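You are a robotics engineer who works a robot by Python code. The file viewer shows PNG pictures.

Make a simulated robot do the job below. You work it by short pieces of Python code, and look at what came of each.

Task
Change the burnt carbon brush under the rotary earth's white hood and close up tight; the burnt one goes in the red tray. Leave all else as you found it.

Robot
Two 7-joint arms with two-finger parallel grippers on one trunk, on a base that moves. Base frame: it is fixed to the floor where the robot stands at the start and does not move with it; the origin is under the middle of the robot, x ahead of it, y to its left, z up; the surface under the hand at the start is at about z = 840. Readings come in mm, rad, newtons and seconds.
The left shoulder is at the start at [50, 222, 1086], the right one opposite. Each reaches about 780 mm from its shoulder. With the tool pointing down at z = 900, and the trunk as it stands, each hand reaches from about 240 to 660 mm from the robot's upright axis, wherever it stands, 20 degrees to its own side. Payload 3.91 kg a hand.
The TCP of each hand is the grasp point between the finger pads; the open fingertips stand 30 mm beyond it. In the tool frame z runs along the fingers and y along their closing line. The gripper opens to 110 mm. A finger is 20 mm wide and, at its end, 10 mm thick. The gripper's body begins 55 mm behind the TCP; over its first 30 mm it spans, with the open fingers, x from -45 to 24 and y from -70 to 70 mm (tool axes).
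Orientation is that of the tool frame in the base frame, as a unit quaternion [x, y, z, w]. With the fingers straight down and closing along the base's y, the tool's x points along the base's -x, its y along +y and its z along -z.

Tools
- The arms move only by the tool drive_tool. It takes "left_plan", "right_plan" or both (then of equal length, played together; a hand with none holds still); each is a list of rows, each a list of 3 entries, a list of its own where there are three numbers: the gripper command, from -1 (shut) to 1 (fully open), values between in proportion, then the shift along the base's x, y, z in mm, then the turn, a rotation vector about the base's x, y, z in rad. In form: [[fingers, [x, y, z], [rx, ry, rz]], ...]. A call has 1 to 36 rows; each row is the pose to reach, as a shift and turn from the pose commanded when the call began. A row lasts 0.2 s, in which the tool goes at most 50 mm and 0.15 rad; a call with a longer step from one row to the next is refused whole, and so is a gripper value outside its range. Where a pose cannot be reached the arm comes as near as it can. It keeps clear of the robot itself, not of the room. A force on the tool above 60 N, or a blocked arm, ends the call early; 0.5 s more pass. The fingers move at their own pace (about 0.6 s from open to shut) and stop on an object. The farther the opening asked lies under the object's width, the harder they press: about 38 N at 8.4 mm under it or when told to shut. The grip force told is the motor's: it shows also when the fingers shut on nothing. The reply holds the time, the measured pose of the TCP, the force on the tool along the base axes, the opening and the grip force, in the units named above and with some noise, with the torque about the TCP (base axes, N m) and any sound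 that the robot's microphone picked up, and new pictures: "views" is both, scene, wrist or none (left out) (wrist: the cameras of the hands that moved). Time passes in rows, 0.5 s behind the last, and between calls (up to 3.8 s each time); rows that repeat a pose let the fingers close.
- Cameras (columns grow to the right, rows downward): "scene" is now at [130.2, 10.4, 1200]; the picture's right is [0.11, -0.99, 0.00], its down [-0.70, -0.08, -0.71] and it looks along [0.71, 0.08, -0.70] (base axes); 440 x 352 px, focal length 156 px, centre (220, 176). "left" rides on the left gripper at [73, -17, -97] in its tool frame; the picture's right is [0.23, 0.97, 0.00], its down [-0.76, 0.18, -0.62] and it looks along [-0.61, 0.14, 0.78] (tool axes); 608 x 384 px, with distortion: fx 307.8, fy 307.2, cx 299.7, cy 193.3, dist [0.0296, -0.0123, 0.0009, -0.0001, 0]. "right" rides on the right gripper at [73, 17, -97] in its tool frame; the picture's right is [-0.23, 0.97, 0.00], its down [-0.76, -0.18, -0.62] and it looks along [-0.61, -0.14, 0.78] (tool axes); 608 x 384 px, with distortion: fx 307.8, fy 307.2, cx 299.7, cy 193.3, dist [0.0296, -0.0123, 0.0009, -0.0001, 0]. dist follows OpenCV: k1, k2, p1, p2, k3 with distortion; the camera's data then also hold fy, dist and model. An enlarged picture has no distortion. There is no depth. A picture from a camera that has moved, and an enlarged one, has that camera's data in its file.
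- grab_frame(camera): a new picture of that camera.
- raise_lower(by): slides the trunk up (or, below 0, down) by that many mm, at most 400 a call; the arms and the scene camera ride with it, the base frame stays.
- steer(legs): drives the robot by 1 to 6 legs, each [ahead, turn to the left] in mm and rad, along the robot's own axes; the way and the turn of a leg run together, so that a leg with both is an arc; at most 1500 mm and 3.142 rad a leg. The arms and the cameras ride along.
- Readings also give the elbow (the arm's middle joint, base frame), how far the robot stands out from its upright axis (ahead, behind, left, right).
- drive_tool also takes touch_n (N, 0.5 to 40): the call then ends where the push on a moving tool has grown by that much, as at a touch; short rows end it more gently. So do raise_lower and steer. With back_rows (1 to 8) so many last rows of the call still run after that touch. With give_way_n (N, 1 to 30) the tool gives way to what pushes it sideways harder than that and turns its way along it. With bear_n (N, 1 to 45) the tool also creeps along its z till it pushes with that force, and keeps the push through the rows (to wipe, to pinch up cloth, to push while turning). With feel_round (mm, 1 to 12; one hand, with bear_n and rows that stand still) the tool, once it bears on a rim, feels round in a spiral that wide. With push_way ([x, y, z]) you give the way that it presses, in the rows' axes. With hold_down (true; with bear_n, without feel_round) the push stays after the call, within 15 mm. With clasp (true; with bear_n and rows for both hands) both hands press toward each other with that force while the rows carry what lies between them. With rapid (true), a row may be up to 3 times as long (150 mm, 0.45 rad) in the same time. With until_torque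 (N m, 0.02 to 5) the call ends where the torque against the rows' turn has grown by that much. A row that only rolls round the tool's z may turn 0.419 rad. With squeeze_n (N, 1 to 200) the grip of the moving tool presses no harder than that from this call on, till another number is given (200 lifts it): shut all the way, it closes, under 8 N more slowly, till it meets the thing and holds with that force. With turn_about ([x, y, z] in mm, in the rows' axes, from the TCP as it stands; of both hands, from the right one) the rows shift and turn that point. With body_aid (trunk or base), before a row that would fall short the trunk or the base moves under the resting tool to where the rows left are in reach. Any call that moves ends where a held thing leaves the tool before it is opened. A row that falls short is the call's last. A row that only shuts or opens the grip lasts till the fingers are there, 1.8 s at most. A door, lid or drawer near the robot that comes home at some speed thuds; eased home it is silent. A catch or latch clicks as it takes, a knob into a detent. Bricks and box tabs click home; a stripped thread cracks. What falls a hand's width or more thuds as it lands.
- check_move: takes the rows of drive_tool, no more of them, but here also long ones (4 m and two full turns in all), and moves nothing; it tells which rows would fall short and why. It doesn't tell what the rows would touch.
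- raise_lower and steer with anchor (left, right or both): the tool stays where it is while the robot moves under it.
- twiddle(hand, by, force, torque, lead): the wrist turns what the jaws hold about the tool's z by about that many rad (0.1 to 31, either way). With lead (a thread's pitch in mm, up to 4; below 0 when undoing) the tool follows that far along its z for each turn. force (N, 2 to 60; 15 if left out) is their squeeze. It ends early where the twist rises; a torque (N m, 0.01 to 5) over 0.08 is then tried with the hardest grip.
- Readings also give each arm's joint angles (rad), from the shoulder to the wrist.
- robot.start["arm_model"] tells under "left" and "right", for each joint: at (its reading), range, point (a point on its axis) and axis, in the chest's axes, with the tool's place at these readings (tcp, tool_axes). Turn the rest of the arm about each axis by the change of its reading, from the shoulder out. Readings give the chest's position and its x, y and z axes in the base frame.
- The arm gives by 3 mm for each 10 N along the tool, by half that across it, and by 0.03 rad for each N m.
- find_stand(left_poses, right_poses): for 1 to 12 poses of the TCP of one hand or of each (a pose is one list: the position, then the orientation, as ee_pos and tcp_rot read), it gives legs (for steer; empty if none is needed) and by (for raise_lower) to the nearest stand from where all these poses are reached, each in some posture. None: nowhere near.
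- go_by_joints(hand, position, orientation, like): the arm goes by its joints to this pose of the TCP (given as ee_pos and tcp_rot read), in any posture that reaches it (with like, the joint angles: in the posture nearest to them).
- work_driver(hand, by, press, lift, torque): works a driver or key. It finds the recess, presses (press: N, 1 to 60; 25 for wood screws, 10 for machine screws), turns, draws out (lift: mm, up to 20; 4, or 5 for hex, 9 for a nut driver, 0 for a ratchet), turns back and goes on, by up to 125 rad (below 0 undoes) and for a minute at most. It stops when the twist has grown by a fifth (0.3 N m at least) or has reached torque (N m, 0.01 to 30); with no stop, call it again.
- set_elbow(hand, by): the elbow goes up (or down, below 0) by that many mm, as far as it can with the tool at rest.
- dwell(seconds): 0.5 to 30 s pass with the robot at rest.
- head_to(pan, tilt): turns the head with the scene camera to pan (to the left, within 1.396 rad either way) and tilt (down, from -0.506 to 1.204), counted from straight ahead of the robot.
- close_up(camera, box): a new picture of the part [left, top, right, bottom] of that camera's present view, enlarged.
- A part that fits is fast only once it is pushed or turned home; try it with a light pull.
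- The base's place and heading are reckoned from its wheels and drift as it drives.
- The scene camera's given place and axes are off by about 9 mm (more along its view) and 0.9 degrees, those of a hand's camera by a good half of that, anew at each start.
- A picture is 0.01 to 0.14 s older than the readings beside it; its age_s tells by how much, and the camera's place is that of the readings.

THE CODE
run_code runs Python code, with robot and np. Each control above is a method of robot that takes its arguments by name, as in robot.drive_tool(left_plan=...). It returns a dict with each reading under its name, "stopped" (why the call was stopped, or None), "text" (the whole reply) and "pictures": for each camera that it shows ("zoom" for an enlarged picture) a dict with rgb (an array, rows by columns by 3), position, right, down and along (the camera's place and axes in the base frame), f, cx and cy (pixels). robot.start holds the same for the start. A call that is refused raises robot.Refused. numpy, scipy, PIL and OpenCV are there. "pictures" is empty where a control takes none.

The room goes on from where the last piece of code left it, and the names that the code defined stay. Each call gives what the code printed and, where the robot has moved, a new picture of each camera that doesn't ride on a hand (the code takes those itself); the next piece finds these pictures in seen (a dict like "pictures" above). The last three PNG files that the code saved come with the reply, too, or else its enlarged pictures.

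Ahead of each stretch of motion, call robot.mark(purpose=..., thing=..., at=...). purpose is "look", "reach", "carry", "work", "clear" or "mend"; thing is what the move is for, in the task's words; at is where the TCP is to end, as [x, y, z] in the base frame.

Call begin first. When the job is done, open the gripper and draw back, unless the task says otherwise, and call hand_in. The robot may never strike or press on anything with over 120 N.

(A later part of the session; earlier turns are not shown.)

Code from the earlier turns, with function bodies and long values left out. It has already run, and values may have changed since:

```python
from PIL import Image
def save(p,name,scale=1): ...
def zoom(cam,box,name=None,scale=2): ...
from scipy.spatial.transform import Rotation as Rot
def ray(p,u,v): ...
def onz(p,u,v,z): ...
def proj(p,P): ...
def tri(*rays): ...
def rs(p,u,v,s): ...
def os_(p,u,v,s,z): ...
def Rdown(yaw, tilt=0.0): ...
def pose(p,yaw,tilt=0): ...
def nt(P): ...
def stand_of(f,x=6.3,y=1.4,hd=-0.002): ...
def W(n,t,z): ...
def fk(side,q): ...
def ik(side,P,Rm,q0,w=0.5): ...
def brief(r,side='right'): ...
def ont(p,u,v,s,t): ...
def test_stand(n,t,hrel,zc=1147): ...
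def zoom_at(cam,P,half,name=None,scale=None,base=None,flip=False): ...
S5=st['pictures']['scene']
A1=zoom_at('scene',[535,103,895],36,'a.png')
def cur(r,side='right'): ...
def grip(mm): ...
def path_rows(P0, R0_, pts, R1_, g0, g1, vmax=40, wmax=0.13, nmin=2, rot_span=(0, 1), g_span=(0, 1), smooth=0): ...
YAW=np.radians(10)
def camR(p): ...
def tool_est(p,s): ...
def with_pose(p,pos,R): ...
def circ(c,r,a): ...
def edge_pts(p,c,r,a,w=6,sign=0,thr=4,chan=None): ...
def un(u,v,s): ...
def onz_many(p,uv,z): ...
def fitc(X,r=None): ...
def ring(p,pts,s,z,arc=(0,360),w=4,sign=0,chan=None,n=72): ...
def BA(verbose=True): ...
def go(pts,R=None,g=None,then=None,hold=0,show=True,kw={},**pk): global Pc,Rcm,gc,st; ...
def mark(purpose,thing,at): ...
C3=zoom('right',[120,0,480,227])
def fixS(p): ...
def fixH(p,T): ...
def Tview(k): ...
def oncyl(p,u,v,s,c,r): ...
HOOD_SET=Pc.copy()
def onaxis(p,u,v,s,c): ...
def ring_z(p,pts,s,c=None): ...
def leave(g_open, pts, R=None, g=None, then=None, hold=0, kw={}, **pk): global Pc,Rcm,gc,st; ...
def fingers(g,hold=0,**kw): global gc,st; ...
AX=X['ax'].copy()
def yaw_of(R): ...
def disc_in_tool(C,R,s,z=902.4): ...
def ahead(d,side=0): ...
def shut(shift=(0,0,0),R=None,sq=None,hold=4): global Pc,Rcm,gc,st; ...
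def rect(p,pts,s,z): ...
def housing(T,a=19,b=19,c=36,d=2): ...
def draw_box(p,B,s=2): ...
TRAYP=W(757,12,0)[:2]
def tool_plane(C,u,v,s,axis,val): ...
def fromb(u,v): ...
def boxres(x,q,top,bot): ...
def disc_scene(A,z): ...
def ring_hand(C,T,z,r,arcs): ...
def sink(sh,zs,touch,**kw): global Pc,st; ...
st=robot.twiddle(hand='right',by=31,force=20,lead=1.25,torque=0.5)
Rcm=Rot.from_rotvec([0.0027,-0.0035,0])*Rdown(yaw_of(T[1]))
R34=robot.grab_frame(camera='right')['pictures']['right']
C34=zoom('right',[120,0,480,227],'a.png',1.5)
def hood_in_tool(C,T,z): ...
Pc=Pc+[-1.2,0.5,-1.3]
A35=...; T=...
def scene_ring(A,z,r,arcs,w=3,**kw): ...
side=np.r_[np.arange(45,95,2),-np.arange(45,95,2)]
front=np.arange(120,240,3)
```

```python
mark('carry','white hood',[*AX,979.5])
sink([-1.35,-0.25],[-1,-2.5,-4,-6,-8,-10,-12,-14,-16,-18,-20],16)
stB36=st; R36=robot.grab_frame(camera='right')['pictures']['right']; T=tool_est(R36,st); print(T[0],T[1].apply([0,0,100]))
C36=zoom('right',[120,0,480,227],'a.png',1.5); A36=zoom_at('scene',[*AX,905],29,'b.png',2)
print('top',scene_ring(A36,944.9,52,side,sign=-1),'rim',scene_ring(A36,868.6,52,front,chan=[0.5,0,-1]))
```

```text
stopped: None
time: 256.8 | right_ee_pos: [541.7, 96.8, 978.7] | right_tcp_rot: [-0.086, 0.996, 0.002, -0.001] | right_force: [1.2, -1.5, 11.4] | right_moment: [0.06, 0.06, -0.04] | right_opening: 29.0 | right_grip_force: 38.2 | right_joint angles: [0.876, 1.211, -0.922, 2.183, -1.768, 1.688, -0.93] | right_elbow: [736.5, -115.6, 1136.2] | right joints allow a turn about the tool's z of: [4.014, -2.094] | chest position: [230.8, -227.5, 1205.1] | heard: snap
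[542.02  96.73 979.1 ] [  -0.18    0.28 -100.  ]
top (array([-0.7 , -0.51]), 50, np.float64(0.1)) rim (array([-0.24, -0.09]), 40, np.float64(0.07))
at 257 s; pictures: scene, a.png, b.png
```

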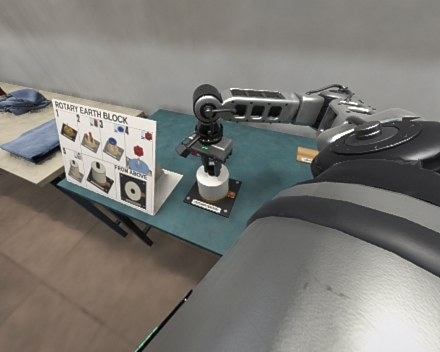

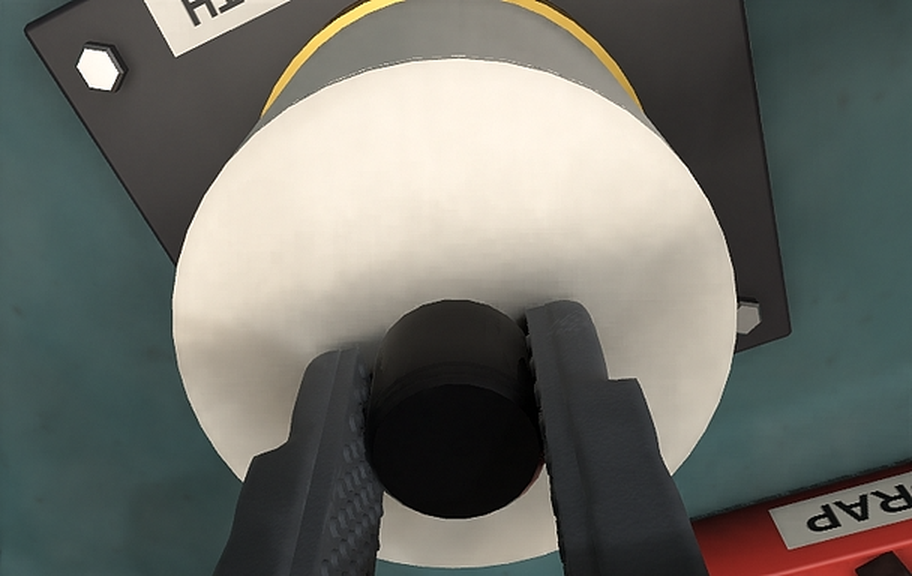

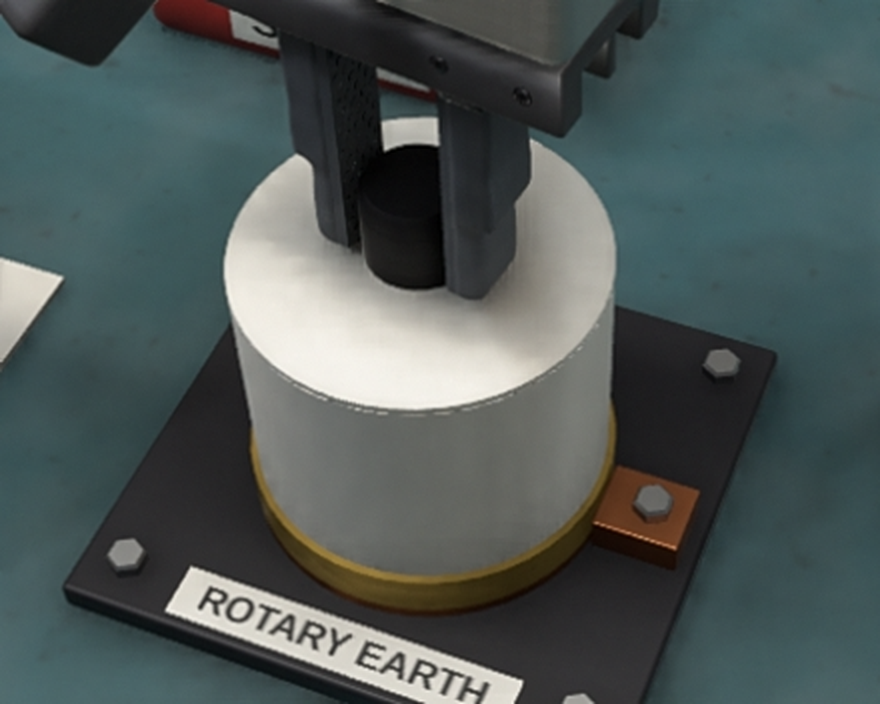

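```python
mark('work','white hood',[*AX,980])
st=robot.drive_tool(right_plan=[[-1,[0.3,0.1,z],[0,0,0]] for z in (3,5.5,7,7.8,7.8,7.8,7.8)]); brief(st); Pc=Pc+[0.3,0.1,7.8]
A37=zoom_at('scene',[*AX,905],29,'b.png',2)
print('top',scene_ring(A37,944.9,52,side,sign=-1),'rim',scene_ring(A37,868.6,52,front,chan=[0.5,0,-1]))
```

```text
stopped: None
time: 258.3 | right_ee_pos: [541.7, 96.8, 978.7] | right_tcp_rot: [-0.086, 0.996, 0.002, -0.001] | right_force: [-3.0, -1.9, -6.7] | right_mean force: [-2.23, -1.72, -7.23] | right_moment: [0.17, 0.0, -0.06] | right_opening: 29.0 | right_grip_force: 37.5 | right_joint angles: [0.876, 1.213, -0.922, 2.187, -1.766, 1.688, -0.929] | right_elbow: [734.3, -117.3, 1135.9] | right joints allow a turn about the tool's z of: [4.014, -2.094] | chest position: [231.4, -227.2, 1204.4]
top (array([-0.43, -0.45]), 50, np.float64(0.05)) rim (array([-0.26, -0.35]), 40, np.float64(0.05))
at 258 s; pictures: scene, b.png
```

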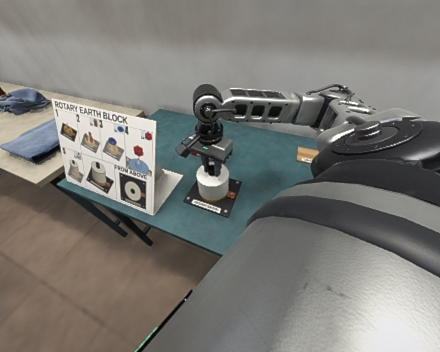

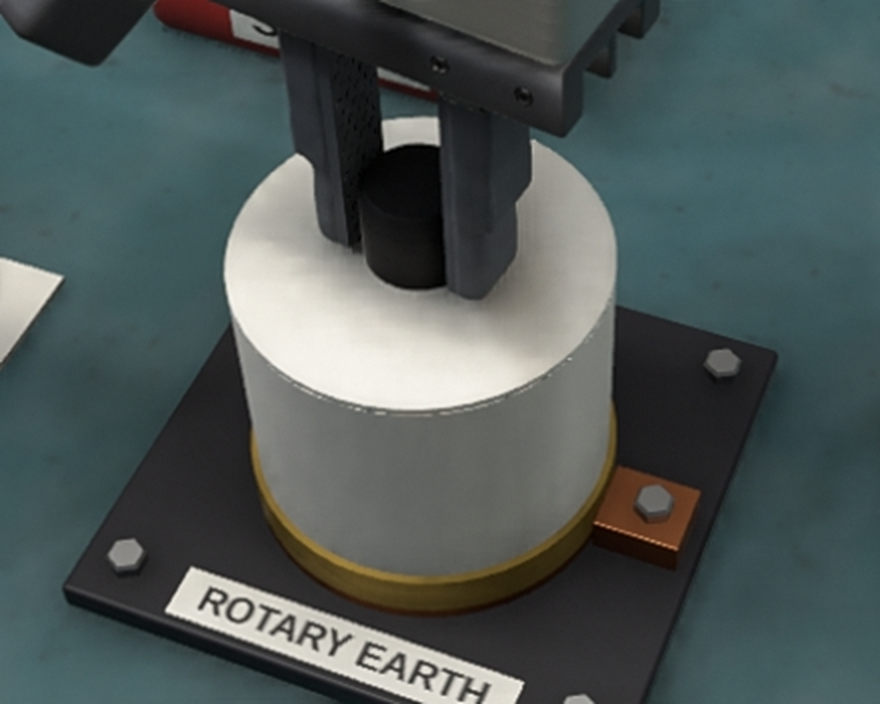

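```python
mark('clear','white hood',[555,70,1120])
st=robot.drive_tool(right_plan=[[grip(56),[0,0,-1.5],[0,0,0]]]); brief(st); Pc=Pc+[0,0,-1.5]; gc=grip(56)
go([[*Pc[:2],1050],[555,70,1120]],g=1,smooth=30,vmax=32,g_span=(0.1,0.9))
AF=zoom_at('scene',[*AX,905],32,'a.png',2); zoom_at('scene',[*TRAYP,870],29,'b.png',2)
SF=robot.grab_frame(camera='scene')['pictures']['scene']
M=Image.new('RGB',(1200,640)); M.paste(Image.fromarray(S5['rgb'][85:245,40:340]).resize((600,320)),(0,0)); M.paste(Image.fromarray(SF['rgb'][85:245,40:340]).resize((600,320)),(0,320))
M.paste(Image.fromarray(robot.grab_frame(camera='right')['pictures']['right']['rgb']),(600,100)); M.save('c.png')
print('top',scene_ring(AF,944.9,52,side,sign=-1),'rim',scene_ring(AF,868.6,52,front,chan=[0.5,0,-1]))
```

```text
stopped: None
time: 258.9 | right_ee_pos: [543.1, 97.0, 980.7] | right_tcp_rot: [-0.084, 0.996, 0.002, -0.001] | right_force: [0.1, 0.6, 0.7] | right_moment: [-0.02, -0.03, 0.0] | right_opening: 55.5 | right_grip_force: 0.1 | right_joint angles: [0.878, 1.213, -0.92, 2.183, -1.765, 1.689, -0.932] | right_elbow: [736.9, -113.9, 1139.5] | right joints allow a turn about the tool's z of: [4.014, -2.094] | chest position: [231.4, -227.3, 1204.6]
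stopped: None
time: 260.8 | right_ee_pos: [555.3, 70.7, 1120.5] | right_tcp_rot: [-0.085, 0.996, 0.001, 0.002] | right_force: [0.0, -0.7, 0.0] | right_moment: [0.0, -0.01, -0.02] | right_opening: 110.1 | right_grip_force: 0.1 | right_joint angles: [1.339, 1.283, -0.897, 2.204, -1.351, 1.972, -0.873] | right_elbow: [743.7, -112.7, 1193.4] | right joints allow a turn about the tool's z of: [3.84, -2.094] | chest position: [231.4, -227.2, 1204.1]
   off cmd [0.3 0.7 0.5] [ 0.23 -0.38 -0.43]
top (array([-0.04, -0.03]), 50, np.float64(0.03)) rim (array([-0.01, -0.08]), 40, np.float64(0.08))
at 261 s; pictures: scene, a.png, b.png, c.png
```

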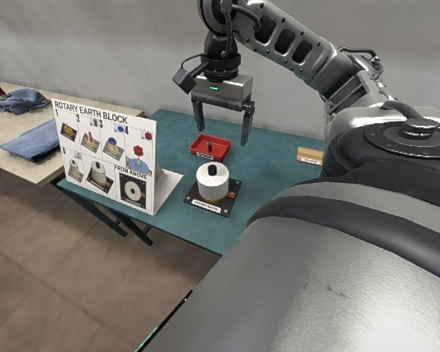

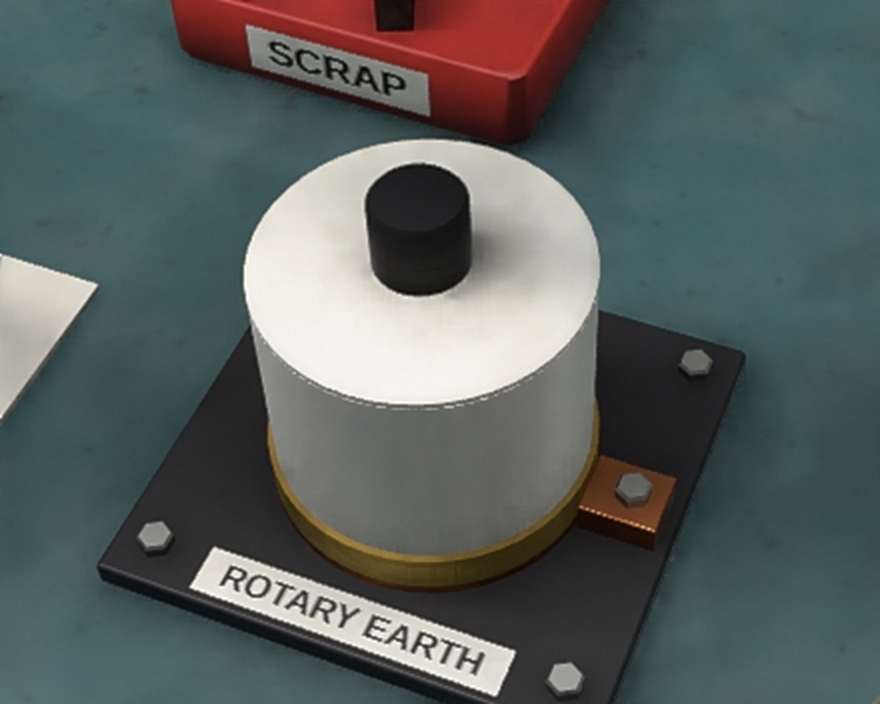

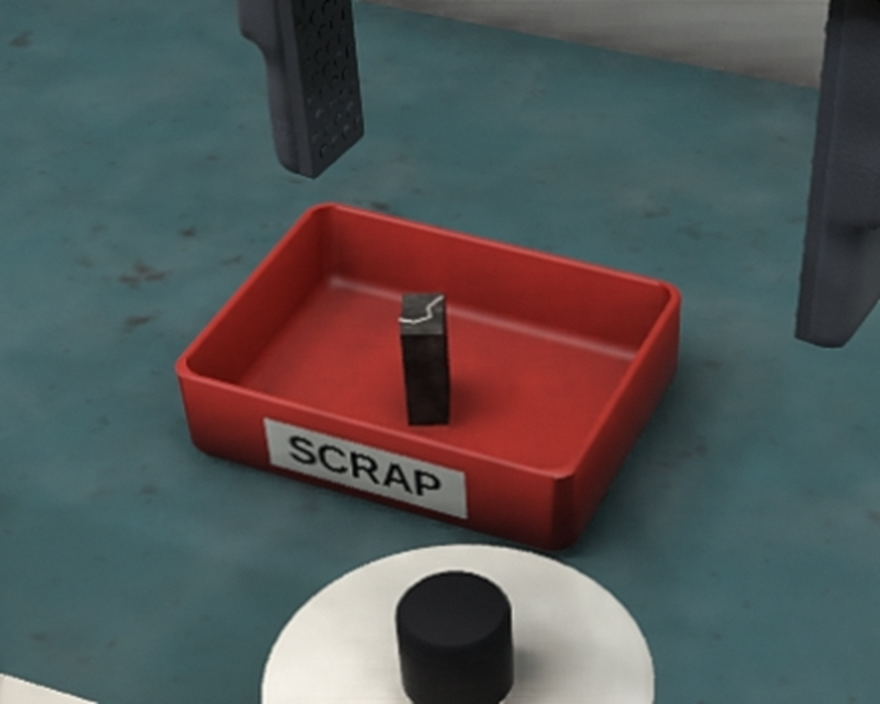

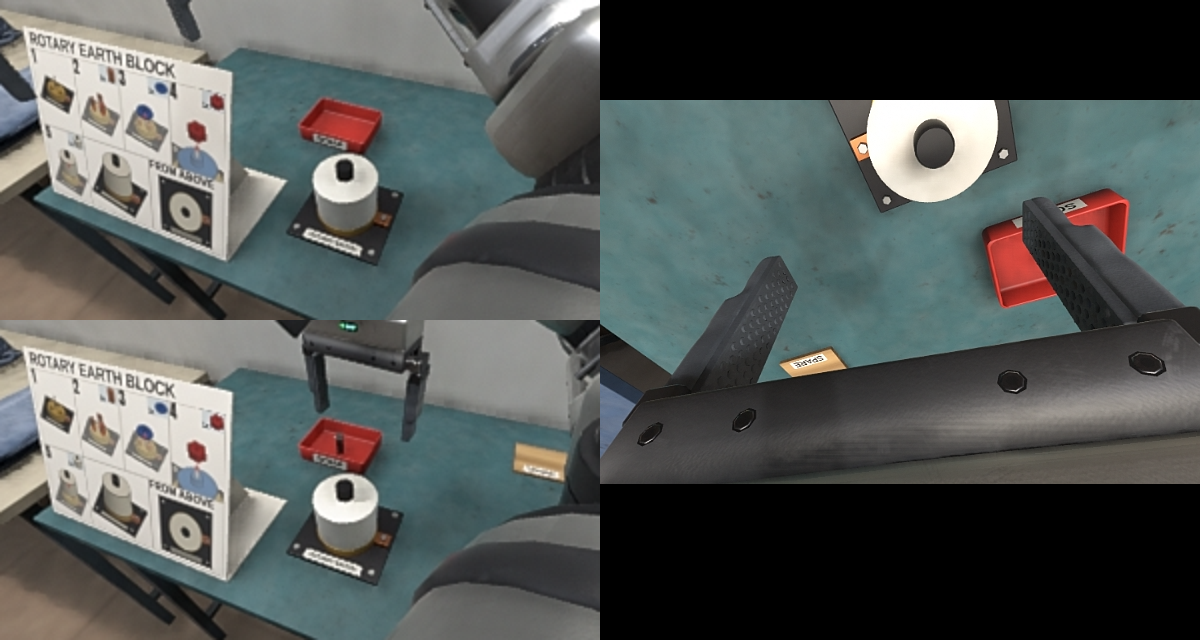

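Request:
hand_in()

```text
Handed in.
```

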